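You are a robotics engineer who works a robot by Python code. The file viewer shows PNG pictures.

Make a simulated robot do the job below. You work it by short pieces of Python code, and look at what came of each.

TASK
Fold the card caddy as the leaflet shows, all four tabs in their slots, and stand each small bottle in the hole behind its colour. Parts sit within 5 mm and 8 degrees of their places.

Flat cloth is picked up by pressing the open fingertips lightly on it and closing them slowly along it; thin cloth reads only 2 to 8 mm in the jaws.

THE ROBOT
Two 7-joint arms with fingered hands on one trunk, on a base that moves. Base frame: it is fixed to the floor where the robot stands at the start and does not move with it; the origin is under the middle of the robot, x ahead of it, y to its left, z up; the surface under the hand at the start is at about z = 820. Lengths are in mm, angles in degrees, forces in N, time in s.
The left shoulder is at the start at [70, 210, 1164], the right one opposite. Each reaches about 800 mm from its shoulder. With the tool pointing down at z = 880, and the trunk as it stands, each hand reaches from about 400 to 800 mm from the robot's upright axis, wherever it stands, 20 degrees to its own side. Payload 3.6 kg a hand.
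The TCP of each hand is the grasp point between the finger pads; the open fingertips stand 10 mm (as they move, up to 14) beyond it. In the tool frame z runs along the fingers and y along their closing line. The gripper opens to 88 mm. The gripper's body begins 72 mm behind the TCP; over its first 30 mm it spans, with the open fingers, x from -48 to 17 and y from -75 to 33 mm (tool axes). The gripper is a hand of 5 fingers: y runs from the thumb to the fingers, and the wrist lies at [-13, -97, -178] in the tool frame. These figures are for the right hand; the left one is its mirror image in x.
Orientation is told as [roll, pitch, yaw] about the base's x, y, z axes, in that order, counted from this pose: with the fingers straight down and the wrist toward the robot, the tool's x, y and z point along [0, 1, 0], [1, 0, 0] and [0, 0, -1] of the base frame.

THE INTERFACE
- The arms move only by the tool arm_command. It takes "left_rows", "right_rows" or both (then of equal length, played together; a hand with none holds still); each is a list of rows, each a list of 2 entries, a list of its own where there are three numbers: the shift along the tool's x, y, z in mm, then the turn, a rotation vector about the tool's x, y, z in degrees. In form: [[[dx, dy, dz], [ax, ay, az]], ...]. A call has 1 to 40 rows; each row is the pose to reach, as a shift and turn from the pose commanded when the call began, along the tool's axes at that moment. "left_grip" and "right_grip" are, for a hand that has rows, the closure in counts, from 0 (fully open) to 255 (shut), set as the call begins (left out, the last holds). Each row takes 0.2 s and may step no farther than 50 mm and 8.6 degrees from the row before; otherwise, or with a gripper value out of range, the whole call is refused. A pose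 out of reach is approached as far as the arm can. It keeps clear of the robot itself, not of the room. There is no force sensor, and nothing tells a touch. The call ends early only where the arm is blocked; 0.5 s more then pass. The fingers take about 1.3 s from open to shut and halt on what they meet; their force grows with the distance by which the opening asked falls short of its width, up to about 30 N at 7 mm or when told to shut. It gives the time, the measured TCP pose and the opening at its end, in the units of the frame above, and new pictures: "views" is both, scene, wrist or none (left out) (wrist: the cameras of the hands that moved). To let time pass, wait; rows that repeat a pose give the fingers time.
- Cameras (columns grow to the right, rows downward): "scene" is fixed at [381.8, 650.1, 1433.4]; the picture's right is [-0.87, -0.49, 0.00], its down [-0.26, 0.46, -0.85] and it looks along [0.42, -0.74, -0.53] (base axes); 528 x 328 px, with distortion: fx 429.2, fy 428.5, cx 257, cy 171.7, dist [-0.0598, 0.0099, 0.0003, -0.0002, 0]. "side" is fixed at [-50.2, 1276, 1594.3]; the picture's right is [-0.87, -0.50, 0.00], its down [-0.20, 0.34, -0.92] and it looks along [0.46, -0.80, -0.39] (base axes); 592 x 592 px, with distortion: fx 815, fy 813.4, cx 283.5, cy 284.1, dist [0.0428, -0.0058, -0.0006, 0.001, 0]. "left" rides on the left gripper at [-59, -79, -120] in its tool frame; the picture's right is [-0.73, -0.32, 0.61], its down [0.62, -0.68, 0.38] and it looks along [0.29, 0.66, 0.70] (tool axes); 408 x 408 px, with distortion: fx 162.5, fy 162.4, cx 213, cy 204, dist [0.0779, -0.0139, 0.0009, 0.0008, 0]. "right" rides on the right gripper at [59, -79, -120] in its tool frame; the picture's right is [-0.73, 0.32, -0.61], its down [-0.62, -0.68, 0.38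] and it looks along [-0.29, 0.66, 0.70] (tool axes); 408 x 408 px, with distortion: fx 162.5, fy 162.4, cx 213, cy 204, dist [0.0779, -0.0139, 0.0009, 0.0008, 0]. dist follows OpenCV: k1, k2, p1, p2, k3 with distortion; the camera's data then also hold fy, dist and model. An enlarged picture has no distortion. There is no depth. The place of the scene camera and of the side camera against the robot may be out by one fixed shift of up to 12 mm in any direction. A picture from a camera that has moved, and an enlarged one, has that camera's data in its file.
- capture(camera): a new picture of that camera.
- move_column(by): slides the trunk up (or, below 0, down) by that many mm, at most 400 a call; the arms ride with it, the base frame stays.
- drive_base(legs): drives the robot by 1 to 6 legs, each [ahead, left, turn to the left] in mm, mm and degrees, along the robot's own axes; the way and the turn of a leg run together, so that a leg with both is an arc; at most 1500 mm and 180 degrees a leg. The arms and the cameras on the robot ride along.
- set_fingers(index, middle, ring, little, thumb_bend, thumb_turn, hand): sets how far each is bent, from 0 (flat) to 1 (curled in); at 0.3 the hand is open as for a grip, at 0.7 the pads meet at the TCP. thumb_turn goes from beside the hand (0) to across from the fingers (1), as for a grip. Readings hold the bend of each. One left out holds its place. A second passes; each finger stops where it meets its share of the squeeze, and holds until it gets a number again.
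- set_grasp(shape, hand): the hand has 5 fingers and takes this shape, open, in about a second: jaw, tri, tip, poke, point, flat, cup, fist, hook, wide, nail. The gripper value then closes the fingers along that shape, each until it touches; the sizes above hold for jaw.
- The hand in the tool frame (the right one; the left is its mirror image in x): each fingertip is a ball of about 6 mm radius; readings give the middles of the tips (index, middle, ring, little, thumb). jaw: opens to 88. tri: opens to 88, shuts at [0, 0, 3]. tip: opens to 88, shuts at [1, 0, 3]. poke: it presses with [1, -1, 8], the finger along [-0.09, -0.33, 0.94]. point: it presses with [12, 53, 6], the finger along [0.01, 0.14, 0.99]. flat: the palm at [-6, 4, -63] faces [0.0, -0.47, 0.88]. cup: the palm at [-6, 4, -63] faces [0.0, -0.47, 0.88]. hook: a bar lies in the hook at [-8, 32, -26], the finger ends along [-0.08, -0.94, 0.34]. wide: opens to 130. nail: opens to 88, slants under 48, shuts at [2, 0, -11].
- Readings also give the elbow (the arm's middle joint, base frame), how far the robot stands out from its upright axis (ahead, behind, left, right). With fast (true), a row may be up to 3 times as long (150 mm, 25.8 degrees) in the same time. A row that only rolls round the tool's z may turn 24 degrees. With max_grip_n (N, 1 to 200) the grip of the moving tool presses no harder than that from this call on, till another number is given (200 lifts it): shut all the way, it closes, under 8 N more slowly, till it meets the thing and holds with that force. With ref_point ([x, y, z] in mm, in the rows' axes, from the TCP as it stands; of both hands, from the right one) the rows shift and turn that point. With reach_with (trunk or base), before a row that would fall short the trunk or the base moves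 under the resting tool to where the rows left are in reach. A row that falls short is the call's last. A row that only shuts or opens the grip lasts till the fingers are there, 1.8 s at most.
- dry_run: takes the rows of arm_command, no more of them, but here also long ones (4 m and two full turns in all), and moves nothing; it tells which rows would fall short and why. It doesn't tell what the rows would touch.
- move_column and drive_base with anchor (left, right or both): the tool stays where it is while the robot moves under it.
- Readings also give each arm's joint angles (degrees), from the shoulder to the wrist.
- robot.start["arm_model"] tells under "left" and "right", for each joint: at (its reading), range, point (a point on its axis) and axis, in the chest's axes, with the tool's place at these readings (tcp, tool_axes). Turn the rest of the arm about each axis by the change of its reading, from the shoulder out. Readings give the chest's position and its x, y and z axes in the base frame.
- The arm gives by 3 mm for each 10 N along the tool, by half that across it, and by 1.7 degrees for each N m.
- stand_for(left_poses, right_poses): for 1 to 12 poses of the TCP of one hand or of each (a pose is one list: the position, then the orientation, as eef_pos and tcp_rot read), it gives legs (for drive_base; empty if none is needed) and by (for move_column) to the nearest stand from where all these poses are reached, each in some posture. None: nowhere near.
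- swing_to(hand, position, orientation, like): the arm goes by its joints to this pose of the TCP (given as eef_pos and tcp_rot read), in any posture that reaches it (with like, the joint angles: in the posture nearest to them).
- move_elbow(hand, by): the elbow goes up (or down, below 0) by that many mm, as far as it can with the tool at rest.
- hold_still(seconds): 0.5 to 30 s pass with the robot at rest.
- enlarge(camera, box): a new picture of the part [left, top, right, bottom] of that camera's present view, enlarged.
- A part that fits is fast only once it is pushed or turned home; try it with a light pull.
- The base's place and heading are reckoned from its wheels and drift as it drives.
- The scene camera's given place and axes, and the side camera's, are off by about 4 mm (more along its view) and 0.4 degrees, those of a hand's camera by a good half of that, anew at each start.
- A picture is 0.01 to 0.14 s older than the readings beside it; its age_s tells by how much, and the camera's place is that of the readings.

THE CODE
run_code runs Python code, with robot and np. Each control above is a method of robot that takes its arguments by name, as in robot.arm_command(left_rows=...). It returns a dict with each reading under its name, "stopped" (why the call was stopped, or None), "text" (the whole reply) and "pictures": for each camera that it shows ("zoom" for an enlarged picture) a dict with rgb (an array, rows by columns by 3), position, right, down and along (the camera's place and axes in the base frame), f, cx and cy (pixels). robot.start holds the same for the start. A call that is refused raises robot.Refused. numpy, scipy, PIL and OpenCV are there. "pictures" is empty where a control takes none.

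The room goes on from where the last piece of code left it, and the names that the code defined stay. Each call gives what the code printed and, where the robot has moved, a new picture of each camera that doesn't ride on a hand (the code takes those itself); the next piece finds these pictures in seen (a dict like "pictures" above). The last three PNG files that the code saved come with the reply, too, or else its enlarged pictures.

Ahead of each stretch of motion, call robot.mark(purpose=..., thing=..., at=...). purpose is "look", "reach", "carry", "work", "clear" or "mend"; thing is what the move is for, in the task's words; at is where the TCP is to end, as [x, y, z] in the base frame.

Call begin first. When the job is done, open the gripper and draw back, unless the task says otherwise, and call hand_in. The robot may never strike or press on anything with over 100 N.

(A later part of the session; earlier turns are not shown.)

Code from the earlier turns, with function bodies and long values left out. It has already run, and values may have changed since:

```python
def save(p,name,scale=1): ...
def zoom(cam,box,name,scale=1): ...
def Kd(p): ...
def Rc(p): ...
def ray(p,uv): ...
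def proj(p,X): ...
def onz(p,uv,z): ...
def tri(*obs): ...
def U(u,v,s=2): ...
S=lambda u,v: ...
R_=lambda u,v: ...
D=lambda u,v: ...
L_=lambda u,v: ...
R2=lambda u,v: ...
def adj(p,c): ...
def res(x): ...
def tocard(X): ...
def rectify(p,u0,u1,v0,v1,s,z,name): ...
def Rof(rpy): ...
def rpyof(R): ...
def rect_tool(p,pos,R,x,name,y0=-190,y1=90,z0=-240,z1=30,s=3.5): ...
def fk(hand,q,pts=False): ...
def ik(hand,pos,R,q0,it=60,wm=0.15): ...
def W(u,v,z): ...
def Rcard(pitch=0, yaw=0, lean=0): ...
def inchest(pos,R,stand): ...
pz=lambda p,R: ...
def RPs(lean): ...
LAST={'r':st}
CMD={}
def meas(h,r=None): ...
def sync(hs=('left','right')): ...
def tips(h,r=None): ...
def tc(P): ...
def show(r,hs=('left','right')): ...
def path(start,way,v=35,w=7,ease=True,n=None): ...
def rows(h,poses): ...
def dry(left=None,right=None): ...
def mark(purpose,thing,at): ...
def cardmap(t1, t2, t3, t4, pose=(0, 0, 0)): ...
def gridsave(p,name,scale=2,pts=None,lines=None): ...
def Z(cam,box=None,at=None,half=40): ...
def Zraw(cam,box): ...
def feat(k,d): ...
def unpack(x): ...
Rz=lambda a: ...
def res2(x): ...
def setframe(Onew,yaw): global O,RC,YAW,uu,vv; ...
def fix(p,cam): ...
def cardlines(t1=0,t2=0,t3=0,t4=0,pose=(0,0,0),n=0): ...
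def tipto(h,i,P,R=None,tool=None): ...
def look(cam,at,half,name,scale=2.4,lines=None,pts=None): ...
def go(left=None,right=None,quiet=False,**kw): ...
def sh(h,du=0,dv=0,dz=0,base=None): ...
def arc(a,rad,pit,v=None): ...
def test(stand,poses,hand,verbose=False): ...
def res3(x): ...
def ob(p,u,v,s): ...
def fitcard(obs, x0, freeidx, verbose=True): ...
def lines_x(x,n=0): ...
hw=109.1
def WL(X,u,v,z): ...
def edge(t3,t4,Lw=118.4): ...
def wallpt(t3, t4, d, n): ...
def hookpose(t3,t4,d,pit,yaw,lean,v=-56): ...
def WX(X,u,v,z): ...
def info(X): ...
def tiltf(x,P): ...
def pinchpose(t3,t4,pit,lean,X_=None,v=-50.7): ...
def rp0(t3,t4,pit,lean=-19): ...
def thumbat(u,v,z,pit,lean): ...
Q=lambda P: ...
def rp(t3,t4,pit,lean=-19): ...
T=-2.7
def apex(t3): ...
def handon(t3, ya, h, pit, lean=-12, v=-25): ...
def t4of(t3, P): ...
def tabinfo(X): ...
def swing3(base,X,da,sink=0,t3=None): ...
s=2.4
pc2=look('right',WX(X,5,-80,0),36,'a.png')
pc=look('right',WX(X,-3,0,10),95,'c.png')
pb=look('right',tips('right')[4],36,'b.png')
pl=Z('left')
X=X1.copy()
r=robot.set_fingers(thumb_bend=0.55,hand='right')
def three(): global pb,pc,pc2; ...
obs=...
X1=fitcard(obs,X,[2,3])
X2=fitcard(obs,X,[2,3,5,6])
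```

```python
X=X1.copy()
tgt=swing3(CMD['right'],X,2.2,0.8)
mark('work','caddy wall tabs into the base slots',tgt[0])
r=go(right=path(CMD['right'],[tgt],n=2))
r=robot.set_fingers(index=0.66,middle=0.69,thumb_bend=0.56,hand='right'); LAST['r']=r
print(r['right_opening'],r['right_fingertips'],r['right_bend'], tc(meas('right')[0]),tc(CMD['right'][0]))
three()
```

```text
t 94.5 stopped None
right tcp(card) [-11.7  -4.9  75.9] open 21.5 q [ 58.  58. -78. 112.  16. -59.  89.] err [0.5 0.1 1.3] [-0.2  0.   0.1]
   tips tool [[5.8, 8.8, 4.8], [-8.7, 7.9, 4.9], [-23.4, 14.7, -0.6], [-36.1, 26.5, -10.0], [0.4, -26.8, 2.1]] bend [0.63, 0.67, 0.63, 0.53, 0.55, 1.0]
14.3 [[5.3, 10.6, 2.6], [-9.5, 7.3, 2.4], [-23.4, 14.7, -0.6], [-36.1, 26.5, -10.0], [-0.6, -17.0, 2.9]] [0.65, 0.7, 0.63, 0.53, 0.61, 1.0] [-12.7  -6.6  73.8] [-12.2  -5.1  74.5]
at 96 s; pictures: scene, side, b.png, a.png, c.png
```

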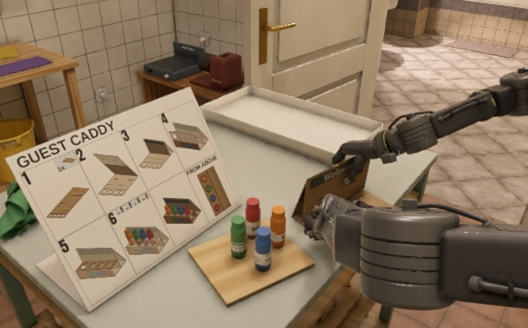

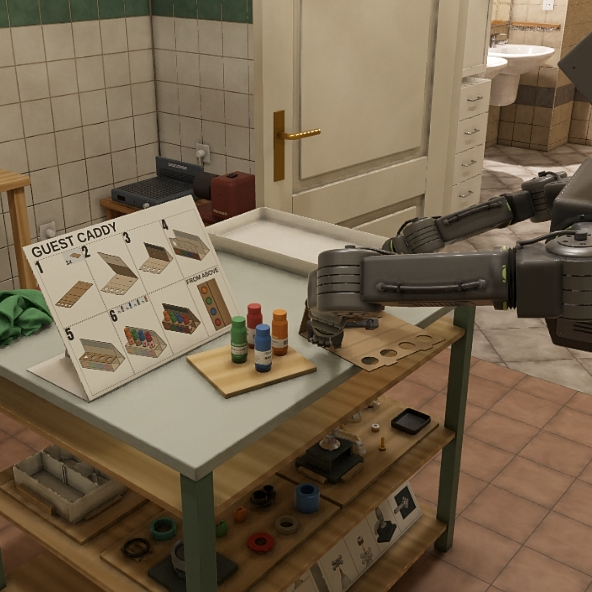

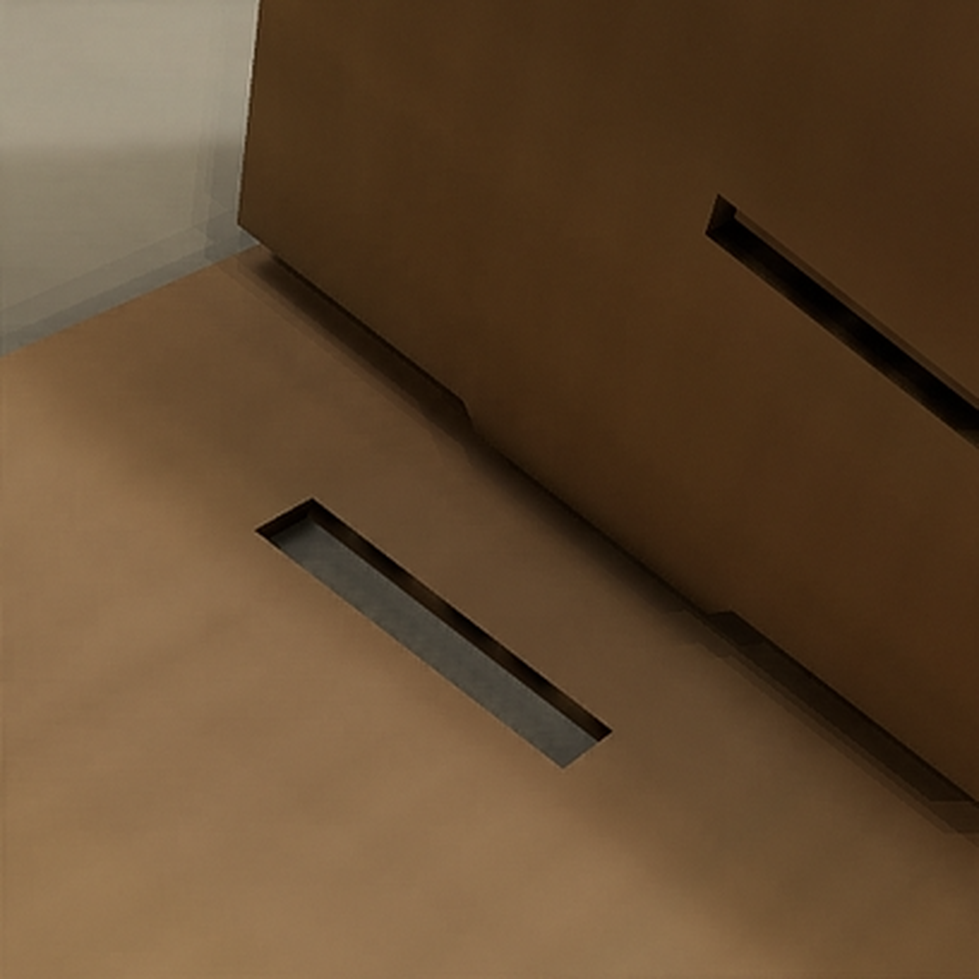

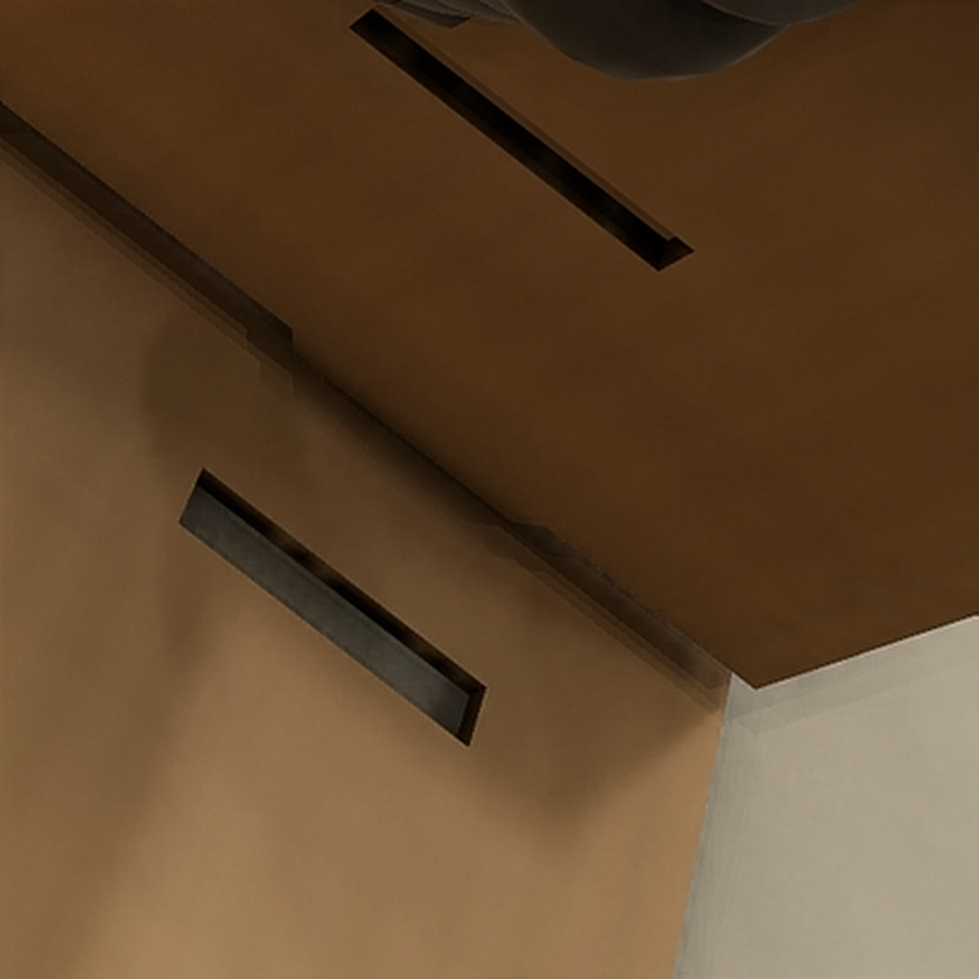

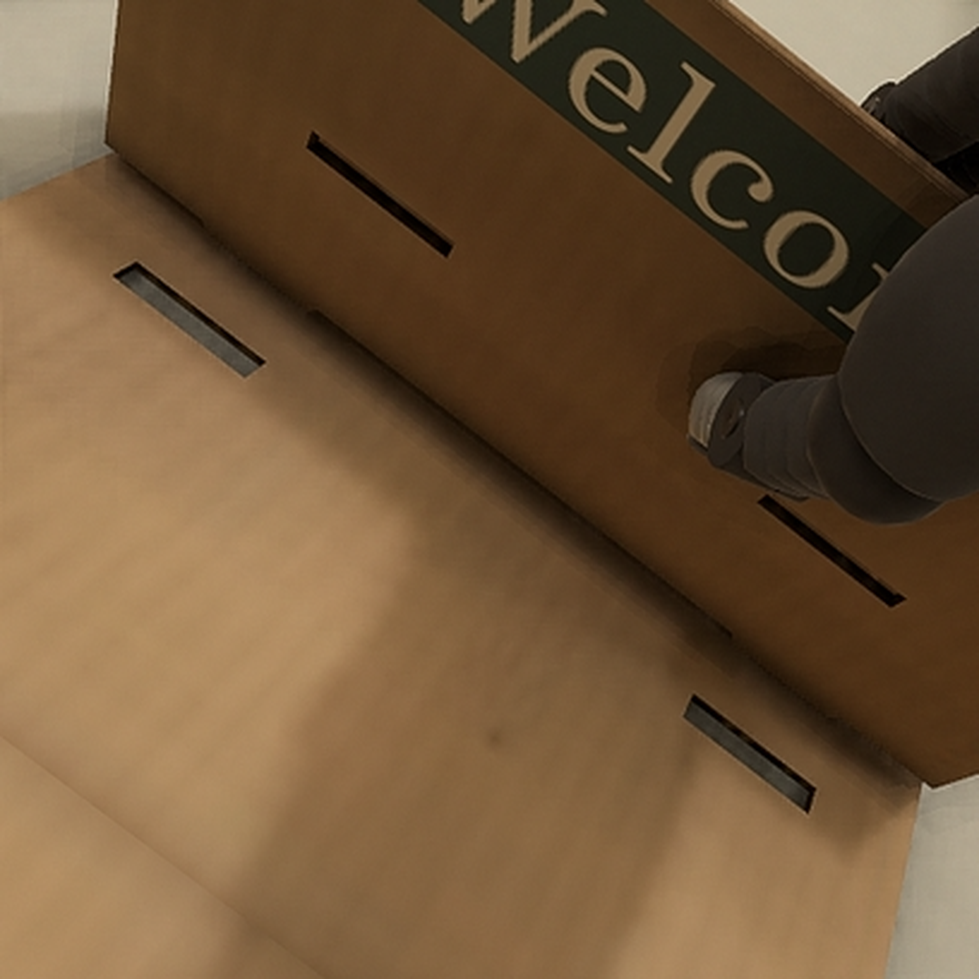

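```python
obs=[(*ob(pb,254,530,s),(-2.4,85.8)),(*ob(pb,313,497,s),(2.4,85.8)),(*ob(pb,613,732,s),(2.4,53.8)),(*ob(pb,563,769,s),(-2.4,53.8)),
(*ob(pc2,179,522,s),(-2.4,-53.8)),(*ob(pc2,203,467,s),(2.4,-53.8)),(*ob(pc2,487,688,s),(2.4,-85.8)),(*ob(pc2,469,746,s),(-2.4,-85.8)),
(*ob(pb,719,194,s),(253,67.8,T)),(*ob(pb,705,233,s),(257.8,67.8,T)),(*ob(pc,454,244,s),(253,35.8,T)),(*ob(pc,448,258,s),(257.8,35.8,T)),
(*ob(pc2,349,26,s),(257.8,-35.8,T)),(*ob(pc2,695,251,s),(253,-67.8,T)),(*ob(pc2,659,270,s),(257.8,-67.8,T)),
(*ob(pb,237,223,s),(297.9,hw,T)),(*ob(pc2,758,689,s),(297.9,-hw,T))]
X1=fitcard(obs,X,[2,3,4,5,6,8]); tabinfo(X1)
X2=fitcard(obs,X,[2,3,4,5,6,7,8,9]); tabinfo(X2)
info(X1)
print(LAST['r']['text'])
```

```text
t1,t2,t3,t4,u,v,yaw,tilt,dz [  0.    0.  107.2 165.7 -30.5  13.7 -10.4   0.   -0.6   0. ] res mm [0.1 0.2 0.1 0.2 0.2 0.1 0.1 0.  0.3 0.2 0.3 0.1 0.  0.2 0.3 0.1 0.2]
tab tip (local u,z) [15.9  2.2] radius about c3 32.77462758456037
t1,t2,t3,t4,u,v,yaw,tilt,dz [  0.    0.  107.5 165.7 -30.6  13.7 -10.5  -0.5   0.5   0.1] res mm [0.1 0.2 0.  0.2 0.1 0.1 0.  0.1 0.2 0.1 0.3 0.1 0.  0.1 0.2 0.2 0.3]
tab tip (local u,z) [16.  2.] radius about c3 32.687029983256295
edge [-23.4 -42.5   5.1] c4 [-31.8 -41.  122.9] c3 [ 37.  112.2  -0.6] [  -2.5 -102.4   -0.6] c2 [-68.7 131.7  -0.6] [-108.3  -82.9   -0.6]
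left tip on base [-36.5  87.    4.4] right tcp on wall [229.5 -16.7   7.5] tips [array([228.7,  -9.4,  17.2]), array([231.9, -24.2,  16.8]), array([229.9, -37.1,  26.1]), array([236.1, -19.2,  -8.2])]
time: 95.6
left_eef_pos: [593.8, -13.1, 822.0]
left_tcp_rot: [-0.4, -6.2, -56.7]
left_opening: 0.0
left_shape: point
left_bend: [0.29, 1.0, 1.0, 1.0, 0.99, 0.87]
left_fingertips: [[-11.6, 51.9, 1.5], [7.7, -5.8, -48.8], [21.2, -8.4, -51.6], [30.7, -7.9, -55.5], [-14.3, 25.7, -23.3]]
left_joint angles: [83.1, 13.0, -118.6, 78.1, 71.9, -16.9, 22.3]
left_elbow: [409.1, 304.7, 1140.1]
right_eef_pos: [628.2, -180.3, 896.1]
right_tcp_rot: [10.1, -15.5, -12.3]
right_opening: 14.3
right_shape: fingers
right_bend: [0.65, 0.7, 0.63, 0.53, 0.61, 1.0]
right_fingertips: [[5.3, 10.6, 2.6], [-9.5, 7.3, 2.4], [-23.4, 14.7, -0.6], [-36.1, 26.5, -10.0], [-0.6, -17.0, 2.9]]
right_joint angles: [57.4, 58.6, -78.2, 111.5, 15.8, -59.0, 89.4]
right_elbow: [297.3, -414.5, 1091.2]
trunk travel left (down, up): [-725.0, 215.0]
robot x, y, heading: [45.7, 32.9, 2.7]
stands out: [604.0, 267.0, 329.0, 528.0]
chest position: [50.0, 31.9, 1189.0]
chest axes: [[0.9989, 0.0472, -0.0022], [-0.0472, 0.9989, 0.001], [0.0023, -0.0009, 1.0]]
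at 96 s; pictures: none, as the robot has not moved
```

```python
X=X1.copy(); X[8]=0
print(tc(CMD['left'][0]),tc(meas('left')[0]))
lt=sh('left',0,0,-3)
t1_=swing3(CMD['right'],X,0.3,1.6); t2_=swing3(CMD['right'],X,2.4,2.2)
mark('work','caddy wall tabs into the base slots',t2_[0])
r=go(left=[lt,lt,lt],right=[t1_]+path(t1_,[t2_],n=2))
r=robot.set_fingers(thumb_bend=0.573,hand='right'); LAST['r']=r
print(r['right_opening'],r['right_fingertips'],r['right_bend'], tc(meas('right')[0]),tc(CMD['right'][0]))
three()
```

```text
[-78.  151.3  -3.7] [-78.5 150.9  -0.3]
t 96.8 stopped None
left tcp(card) [-76.7 152.   -2.6] open 0.0 q [  83.   13. -119.   78.   72.  -16.   22.] err [1.3 0.7 4. ] [-0.7 -0.4 -0.1]
   tips tool [[-11.7, 54.3, -0.9], [7.7, -5.8, -48.8], [21.2, -8.4, -51.6], [30.7, -7.9, -55.5], [-14.3, 25.7, -23.3]] bend [0.28, 1.0, 1.0, 1.0, 0.99, 0.87]
right tcp(card) [-14.1  -4.1  72.4] open 14.3 q [ 57.  58. -80. 112.  11. -60.  93.] err [0.5 0.5 1.1] [ 0.   0.3 -0.2]
   tips tool [[5.3, 10.6, 2.6], [-9.5, 7.3, 2.4], [-23.4, 14.7, -0.6], [-36.1, 26.5, -10.0], [-0.6, -17.0, 2.9]] bend [0.65, 0.7, 0.63, 0.53, 0.6, 1.0]
14.4 [[5.3, 10.1, 3.1], [-8.8, 9.6, 3.2], [-23.4, 14.7, -0.6], [-36.1, 26.5, -10.0], [-0.5, -18.9, 3.1]] [0.66, 0.68, 0.63, 0.53, 0.6, 1.0] [-15.   -3.9  72.2] [-14.6  -4.6  71.3]
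at 98 s; pictures: scene, side, b.png, a.png, c.png
```

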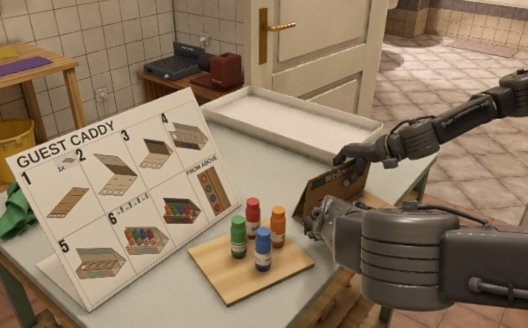

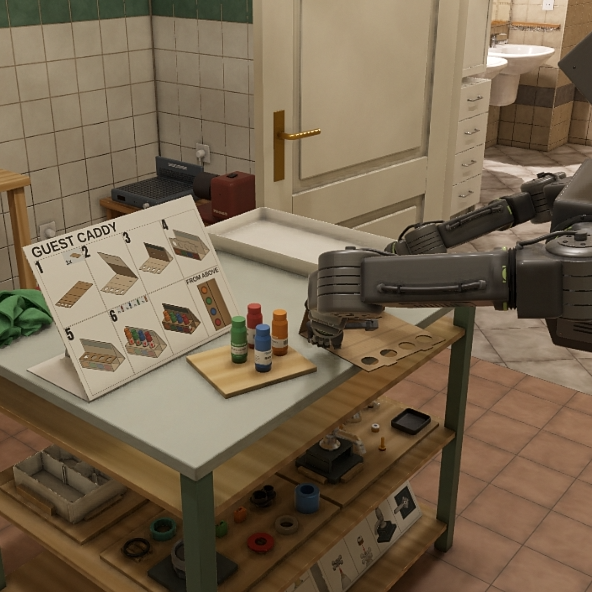

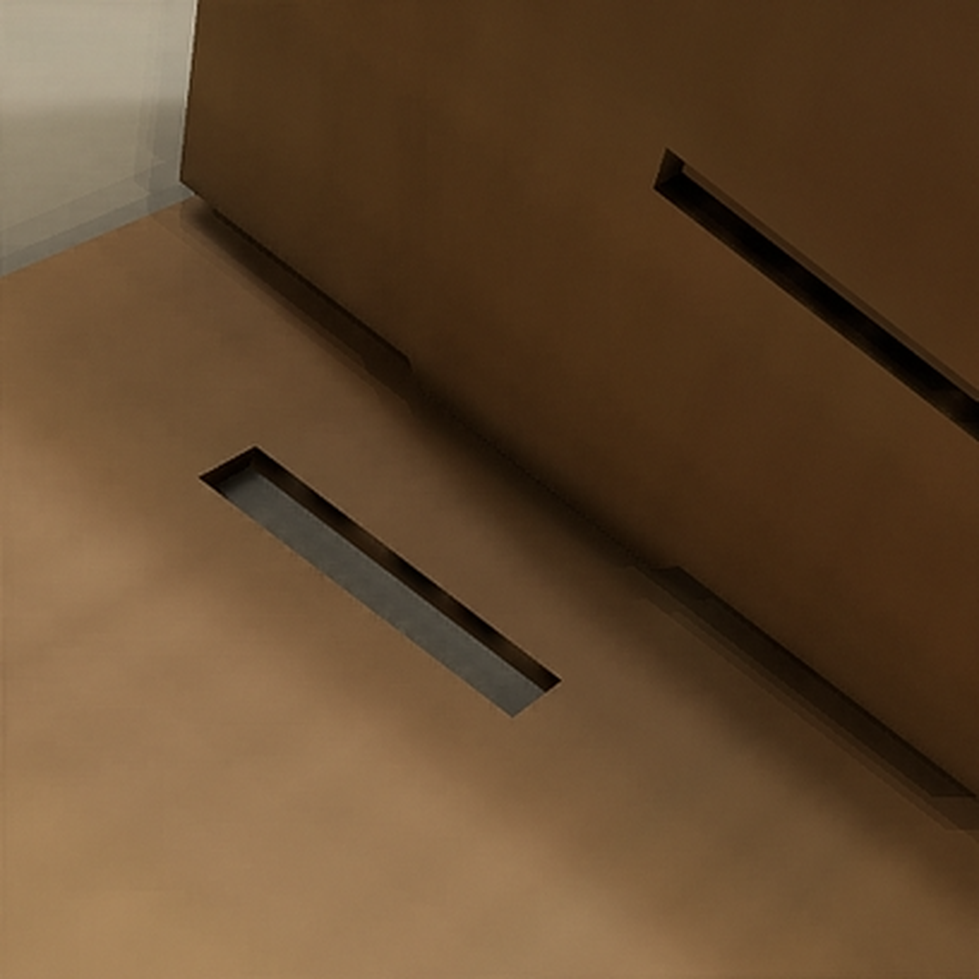

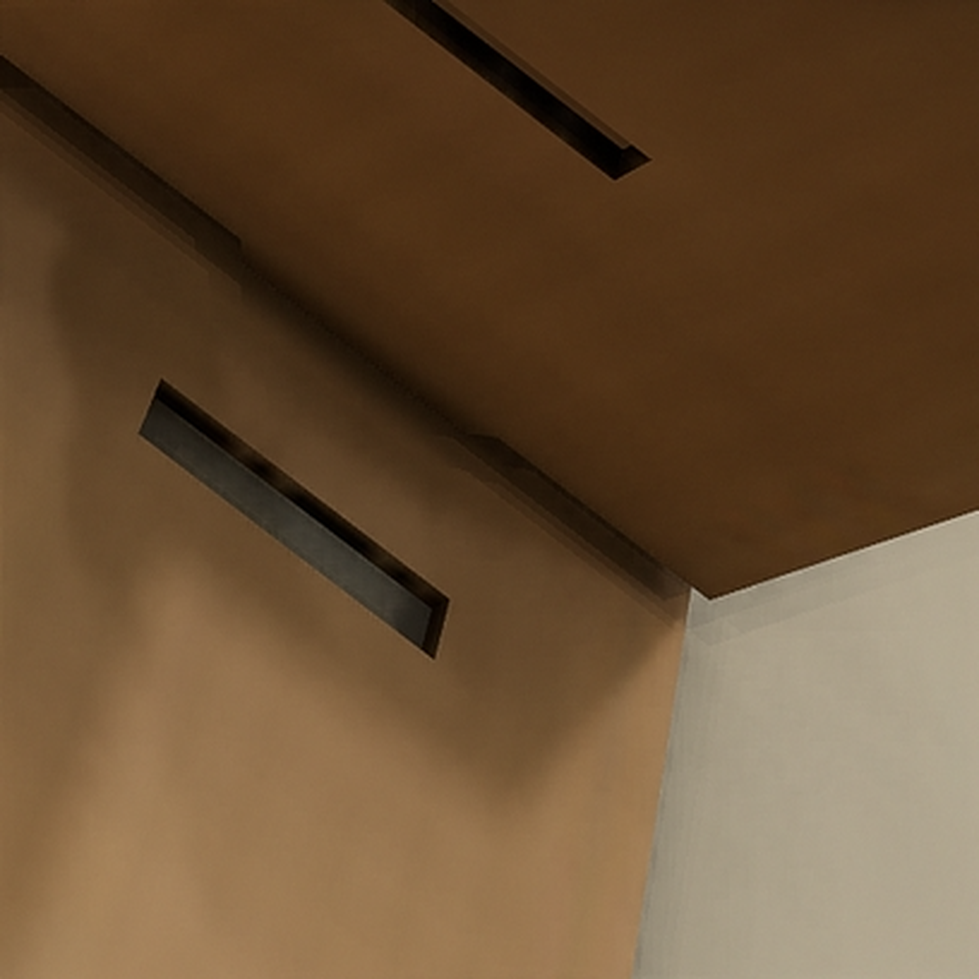

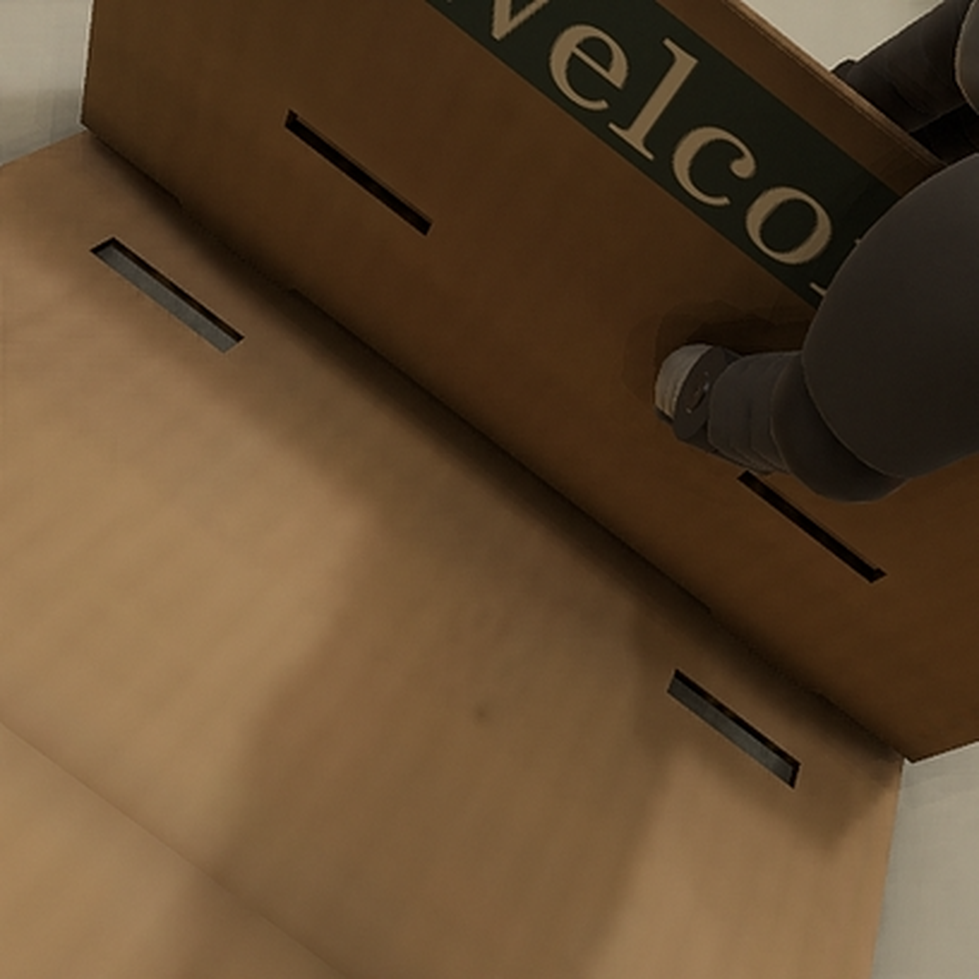

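```python
obs=[(*ob(pb,198,477,s),(-2.4,85.8)),(*ob(pb,256,446,s),(2.4,85.8)),(*ob(pb,562,681,s),(2.4,53.8)),(*ob(pb,513,717,s),(-2.4,53.8)),
(*ob(pc2,138,432,s),(-2.4,-53.8)),(*ob(pc2,161,378,s),(2.4,-53.8)),(*ob(pc2,450,600,s),(2.4,-85.8)),(*ob(pc2,434,660,s),(-2.4,-85.8)),
(*ob(pb,666,148,s),(253,67.8,T)),(*ob(pb,653,187,s),(257.8,67.8,T)),(*ob(pc,433,221,s),(253,35.8,T)),(*ob(pc,427,236,s),(257.8,35.8,T)),
(*ob(pc,737,478,s),(257.8,-35.8,T)),(*ob(pc2,652,159,s),(253,-67.8,T)),(*ob(pc2,616,181,s),(257.8,-67.8,T)),
(*ob(pb,180,180,s),(297.9,hw,T)),(*ob(pc2,711,600,s),(297.9,-hw,T))]
X1=fitcard(obs,X,[2,3,4,5,6,8]); tabinfo(X1)
X2=fitcard(obs,X,[2,3,4,5,6,7,8,9]); tabinfo(X2)
info(X1)
pa=look('scene',WX(X,10,0,70),50,'a.png')
pl=Z('left'); save(pl,'c.png',2.4)
pr=Z('right'); save(pr,'b.png',2.4)
```

```text
t1,t2,t3,t4,u,v,yaw,tilt,dz [  0.    0.  109.2 165.9 -29.9  16.4 -10.7   0.   -0.7   0. ] res mm [0.2 0.1 0.1 0.2 0.1 0.1 0.1 0.1 0.3 0.2 0.1 0.2 0.  0.2 0.1 0.1 0. ]
tab tip (local u,z) [16.3  1.1] radius about c3 32.33343139777362
t1,t2,t3,t4,u,v,yaw,tilt,dz [  0.    0.  109.6 166.  -30.   16.4 -10.6  -0.6   0.4   0.2] res mm [0.1 0.1 0.1 0.1 0.  0.1 0.  0.1 0.2 0.1 0.2 0.2 0.  0.1 0.1 0.1 0.1]
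tab tip (local u,z) [16.4  0.9] radius about c3 32.218547892922366
edge [-22.9 -39.9   3.8] c4 [-35.8 -37.5 121.2] c3 [ 37.9 114.6  -0.7] [ -2.4 -99.8  -0.7] c2 [-67.7 134.5  -0.7] [-108.   -80.    -0.7]
left tip on base [-34.2  84.7   4.9] right tcp on wall [229.9 -17.1   7.1] tips [array([229.7,  -9.8,  16.4]), array([232.5, -23.5,  18.6]), array([230.4, -37.6,  25.7]), array([237.2, -19.8, -10.5])]
at 98 s; pictures: a.png, c.png, b.png
```

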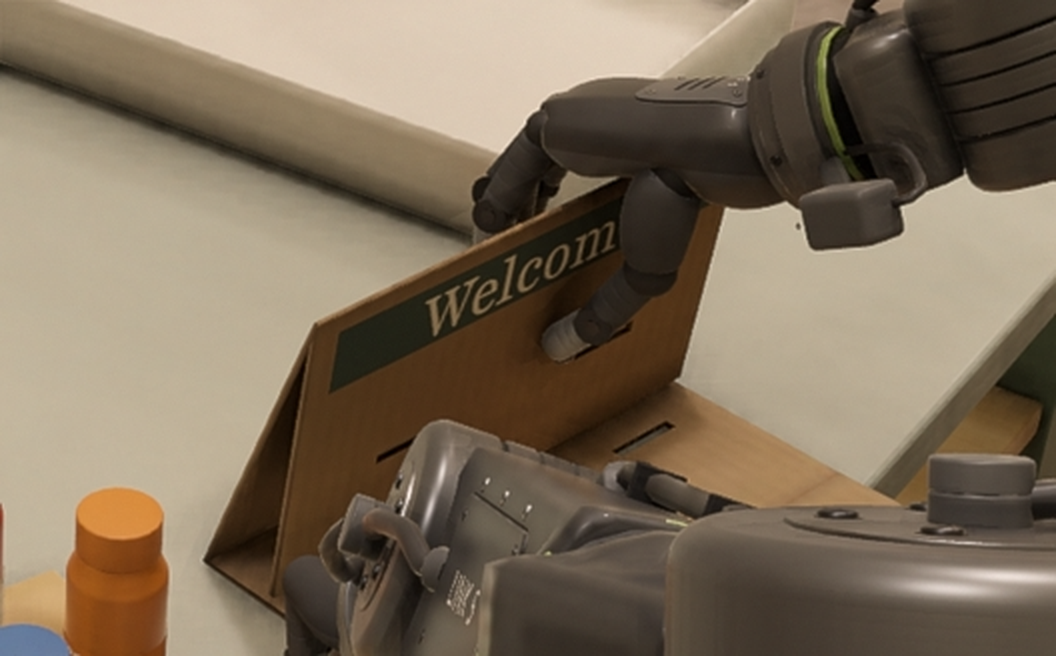

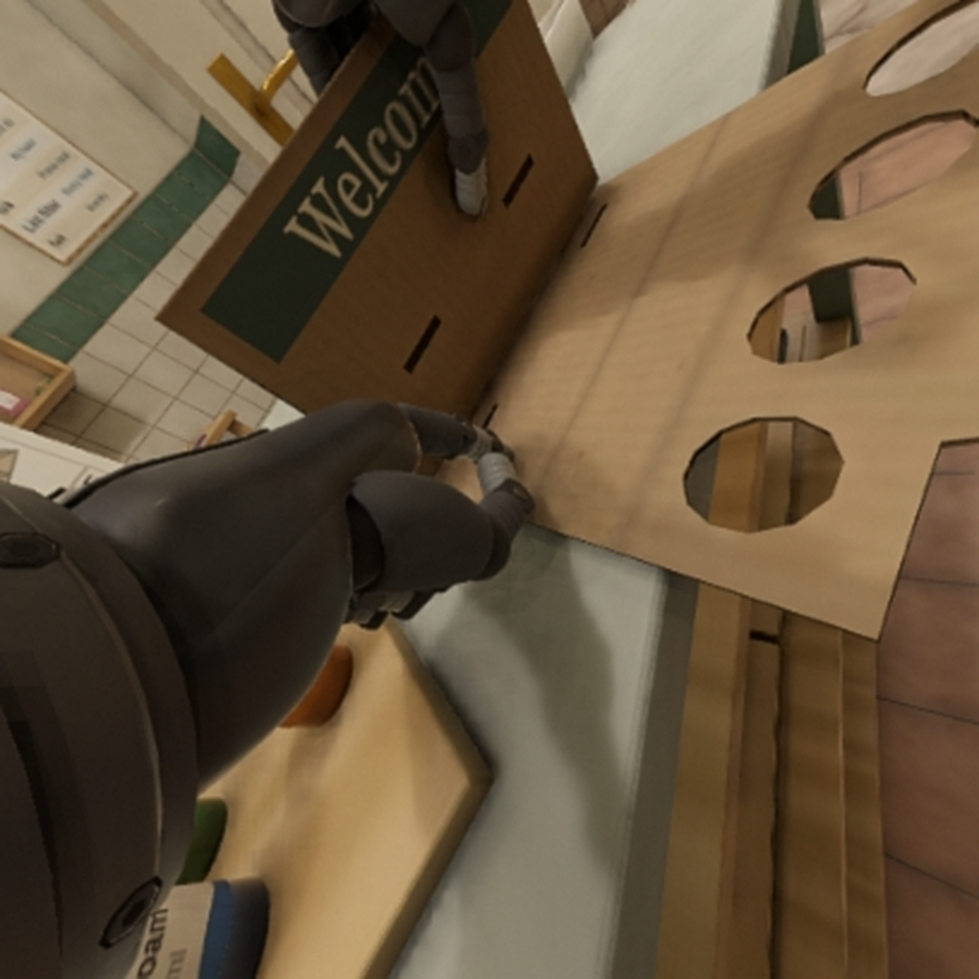

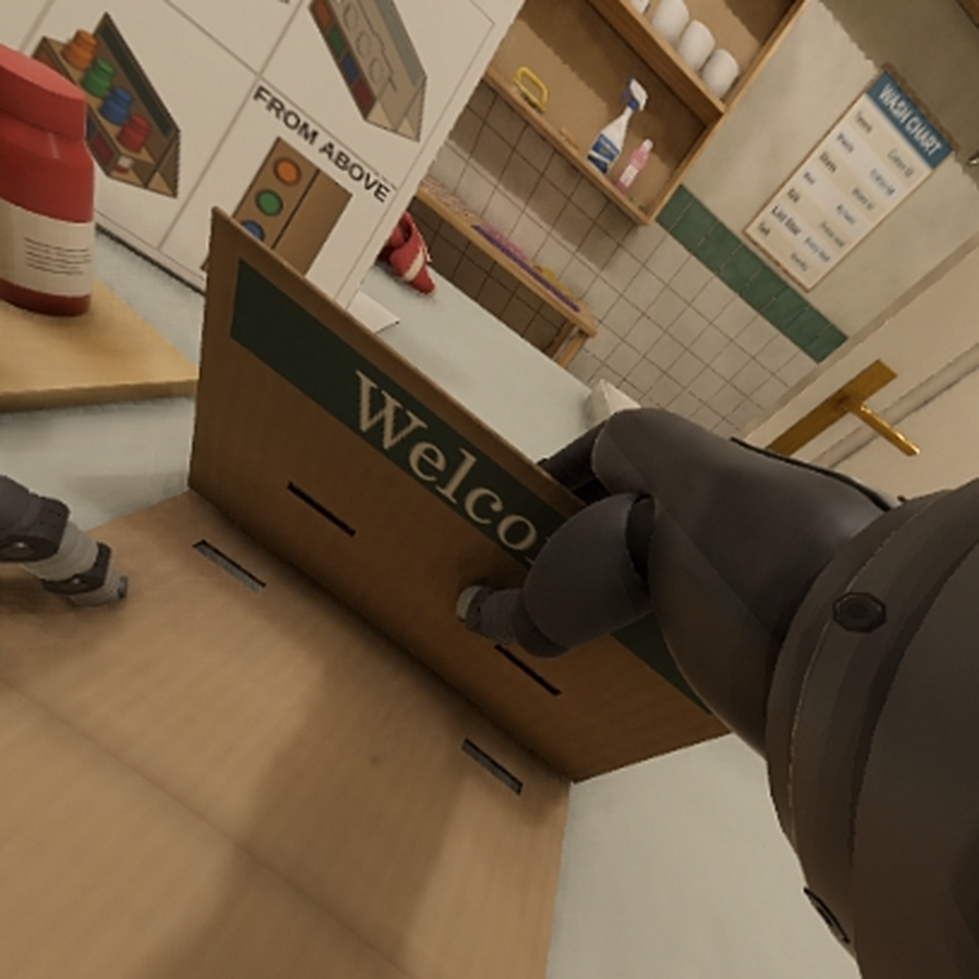

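```python
X=X1.copy(); X[8]=0
t2_=swing3(CMD['right'],X,1.8,-0.3)
mark('work','caddy wall tabs into the base slots',t2_[0])
r=go(right=path(CMD['right'],[t2_],n=1))
r=robot.set_fingers(thumb_bend=0.555,hand='right'); LAST['r']=r
print(r['right_opening'],r['right_fingertips'],r['right_bend'], tc(meas('right')[0]),tc(CMD['right'][0]))
three()
```

```text
t 99.3 stopped None
right tcp(card) [-16.2  -4.9  70.2] open 11.8 q [ 56.  58. -80. 113.   7. -60.  95.] err [ 0.7 -0.7 -0.4] [ 0.  -0.  -0.2]
   tips tool [[5.0, 10.5, 1.7], [-8.7, 8.9, 1.8], [-23.4, 14.7, -0.6], [-36.1, 26.5, -10.0], [-0.6, -16.9, 1.9]] bend [0.67, 0.69, 0.63, 0.53, 0.6, 1.0]
19.4 [[5.1, 9.5, 3.3], [-8.3, 7.9, 2.3], [-23.4, 14.7, -0.6], [-36.1, 26.5, -10.0], [-0.8, -23.9, 1.7]] [0.67, 0.7, 0.63, 0.53, 0.59, 1.0] [-15.9  -5.   70.1] [-16.9  -4.2  70.6]
at 101 s; pictures: scene, side, b.png, a.png, c.png
```

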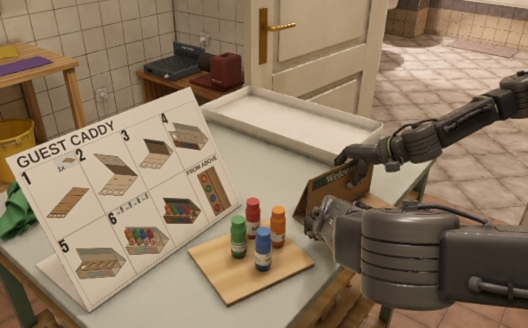

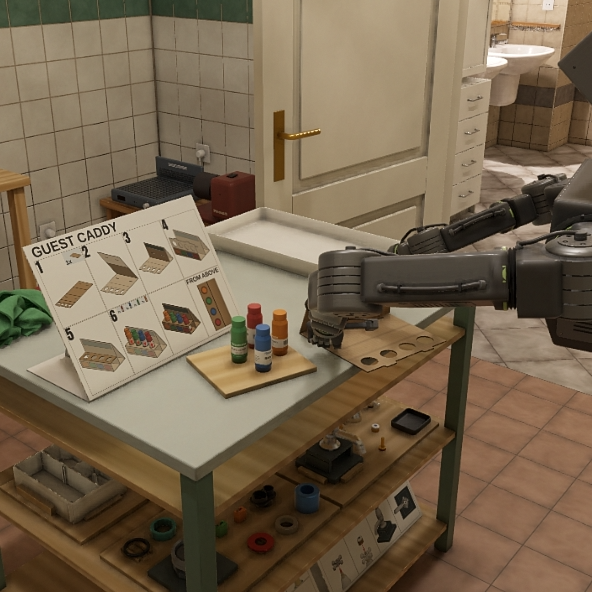

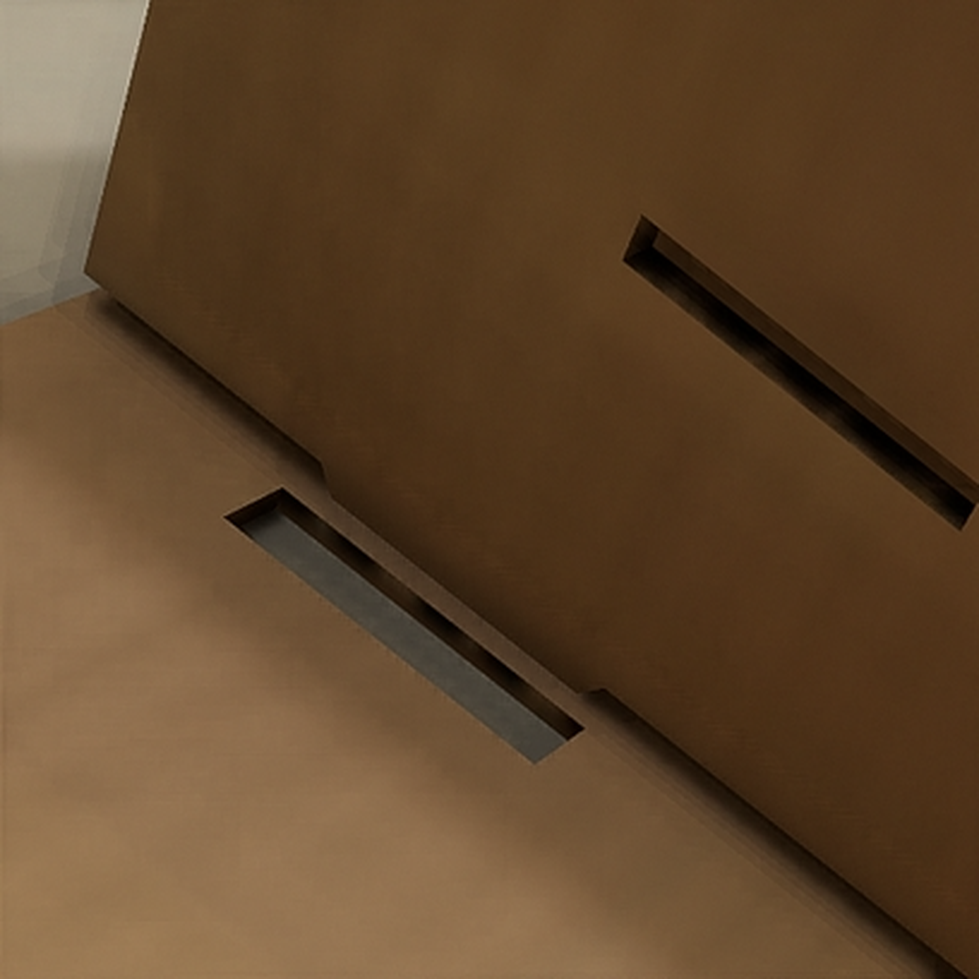

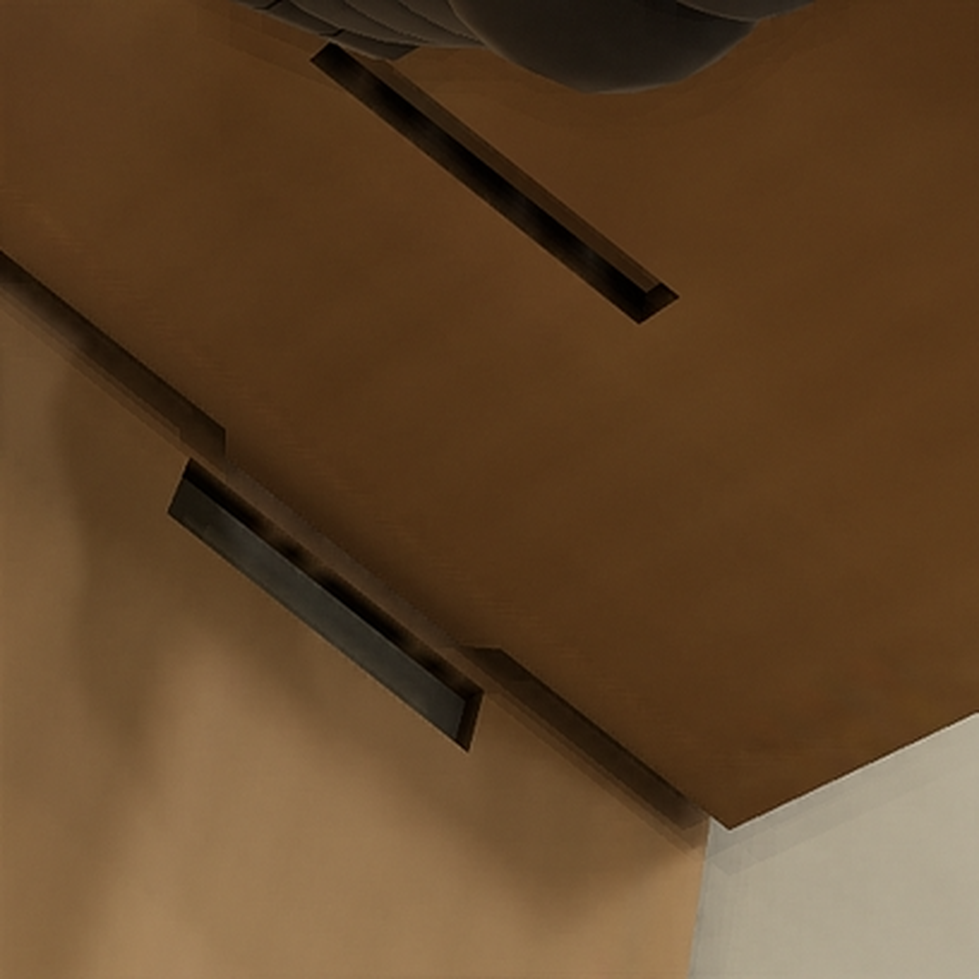

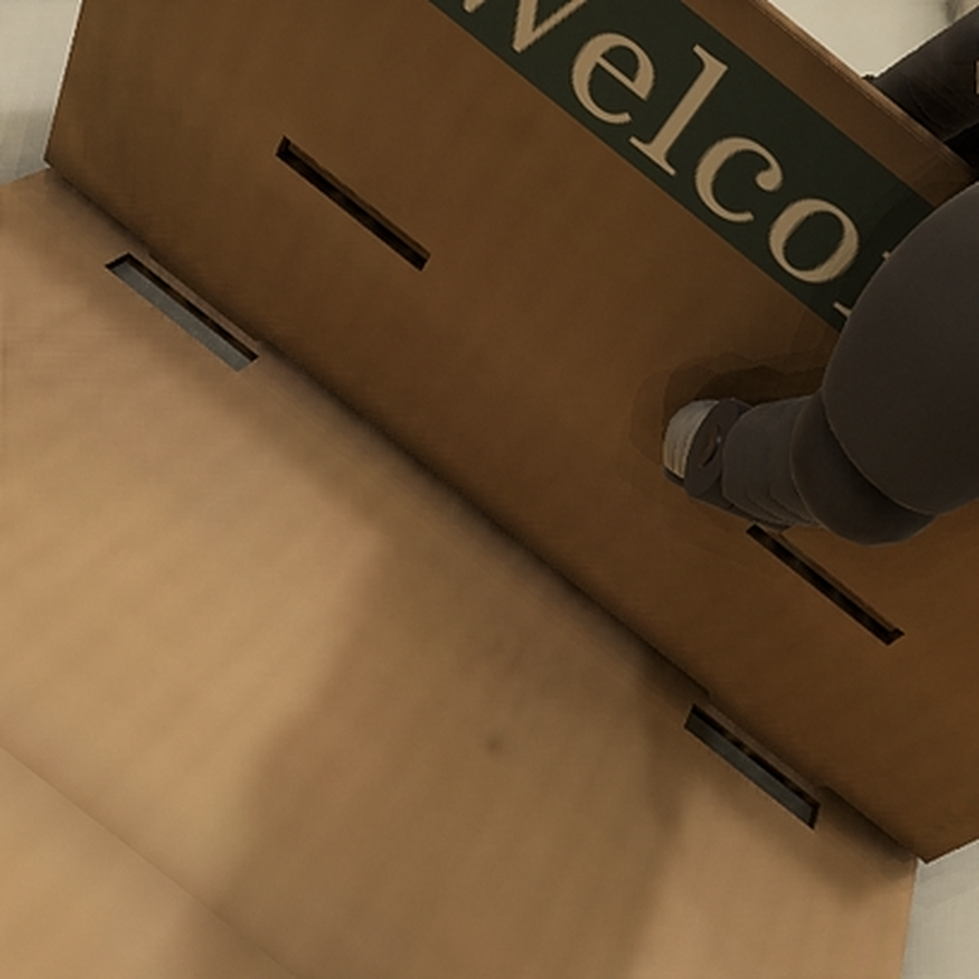

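```python
obs=[(*ob(pb,223,517,s),(-2.4,85.8)),(*ob(pb,283,487,s),(2.4,85.8)),(*ob(pb,585,729,s),(2.4,53.8)),(*ob(pb,534,765,s),(-2.4,53.8)),
(*ob(pc2,167,513,s),(-2.4,-53.8)),(*ob(pc2,189,458,s),(2.4,-53.8)),(*ob(pc2,484,692,s),(2.4,-85.8)),(*ob(pc2,468,753,s),(-2.4,-85.8)),
(*ob(pb,641,214,s),(253,67.8,T)),(*ob(pb,622,260,s),(257.8,67.8,T)),(*ob(pb,962,531,s),(257.8,35.8,T)),
(*ob(pc2,309,61,s),(257.8,-35.8,T)),(*ob(pc2,680,297,s),(253,-67.8,T)),(*ob(pc2,639,324,s),(257.8,-67.8,T)),
(*ob(pb,83,271,s),(297.9,hw,T)),(*ob(pc2,729,829,s),(297.9,-hw,T))]
X1=fitcard(obs,X,[2,3,4,5,6,8]); tabinfo(X1)
X=X1.copy(); X[8]=0
r=robot.set_fingers(thumb_bend=0.546,hand='right'); LAST['r']=r
print(r['right_opening'],r['right_fingertips'],r['right_bend'], tc(meas('right')[0]),tc(CMD['right'][0]))
three()
```

```text
t1,t2,t3,t4,u,v,yaw,tilt,dz [  0.    0.  109.  160.7 -33.   14.8 -11.9   0.    0.7   0. ] res mm [0.2 0.2 0.1 0.2 0.2 0.1 0.1 0.  0.2 0.3 0.2 0.2 0.2 0.2 0.3 0.1]
tab tip (local u,z) [5.2 0.7] radius about c3 43.394732118459814
32.4 [[5.5, 11.1, 4.9], [-8.8, 10.3, 2.2], [-23.4, 14.7, -0.6], [-36.1, 26.5, -10.0], [-2.0, -35.5, 2.2]] [0.64, 0.67, 0.63, 0.53, 0.48, 1.0] [-16.5  -4.6  70.3] [-16.9  -4.2  70.6]
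at 102 s; pictures: scene, side, b.png, a.png, c.png
```

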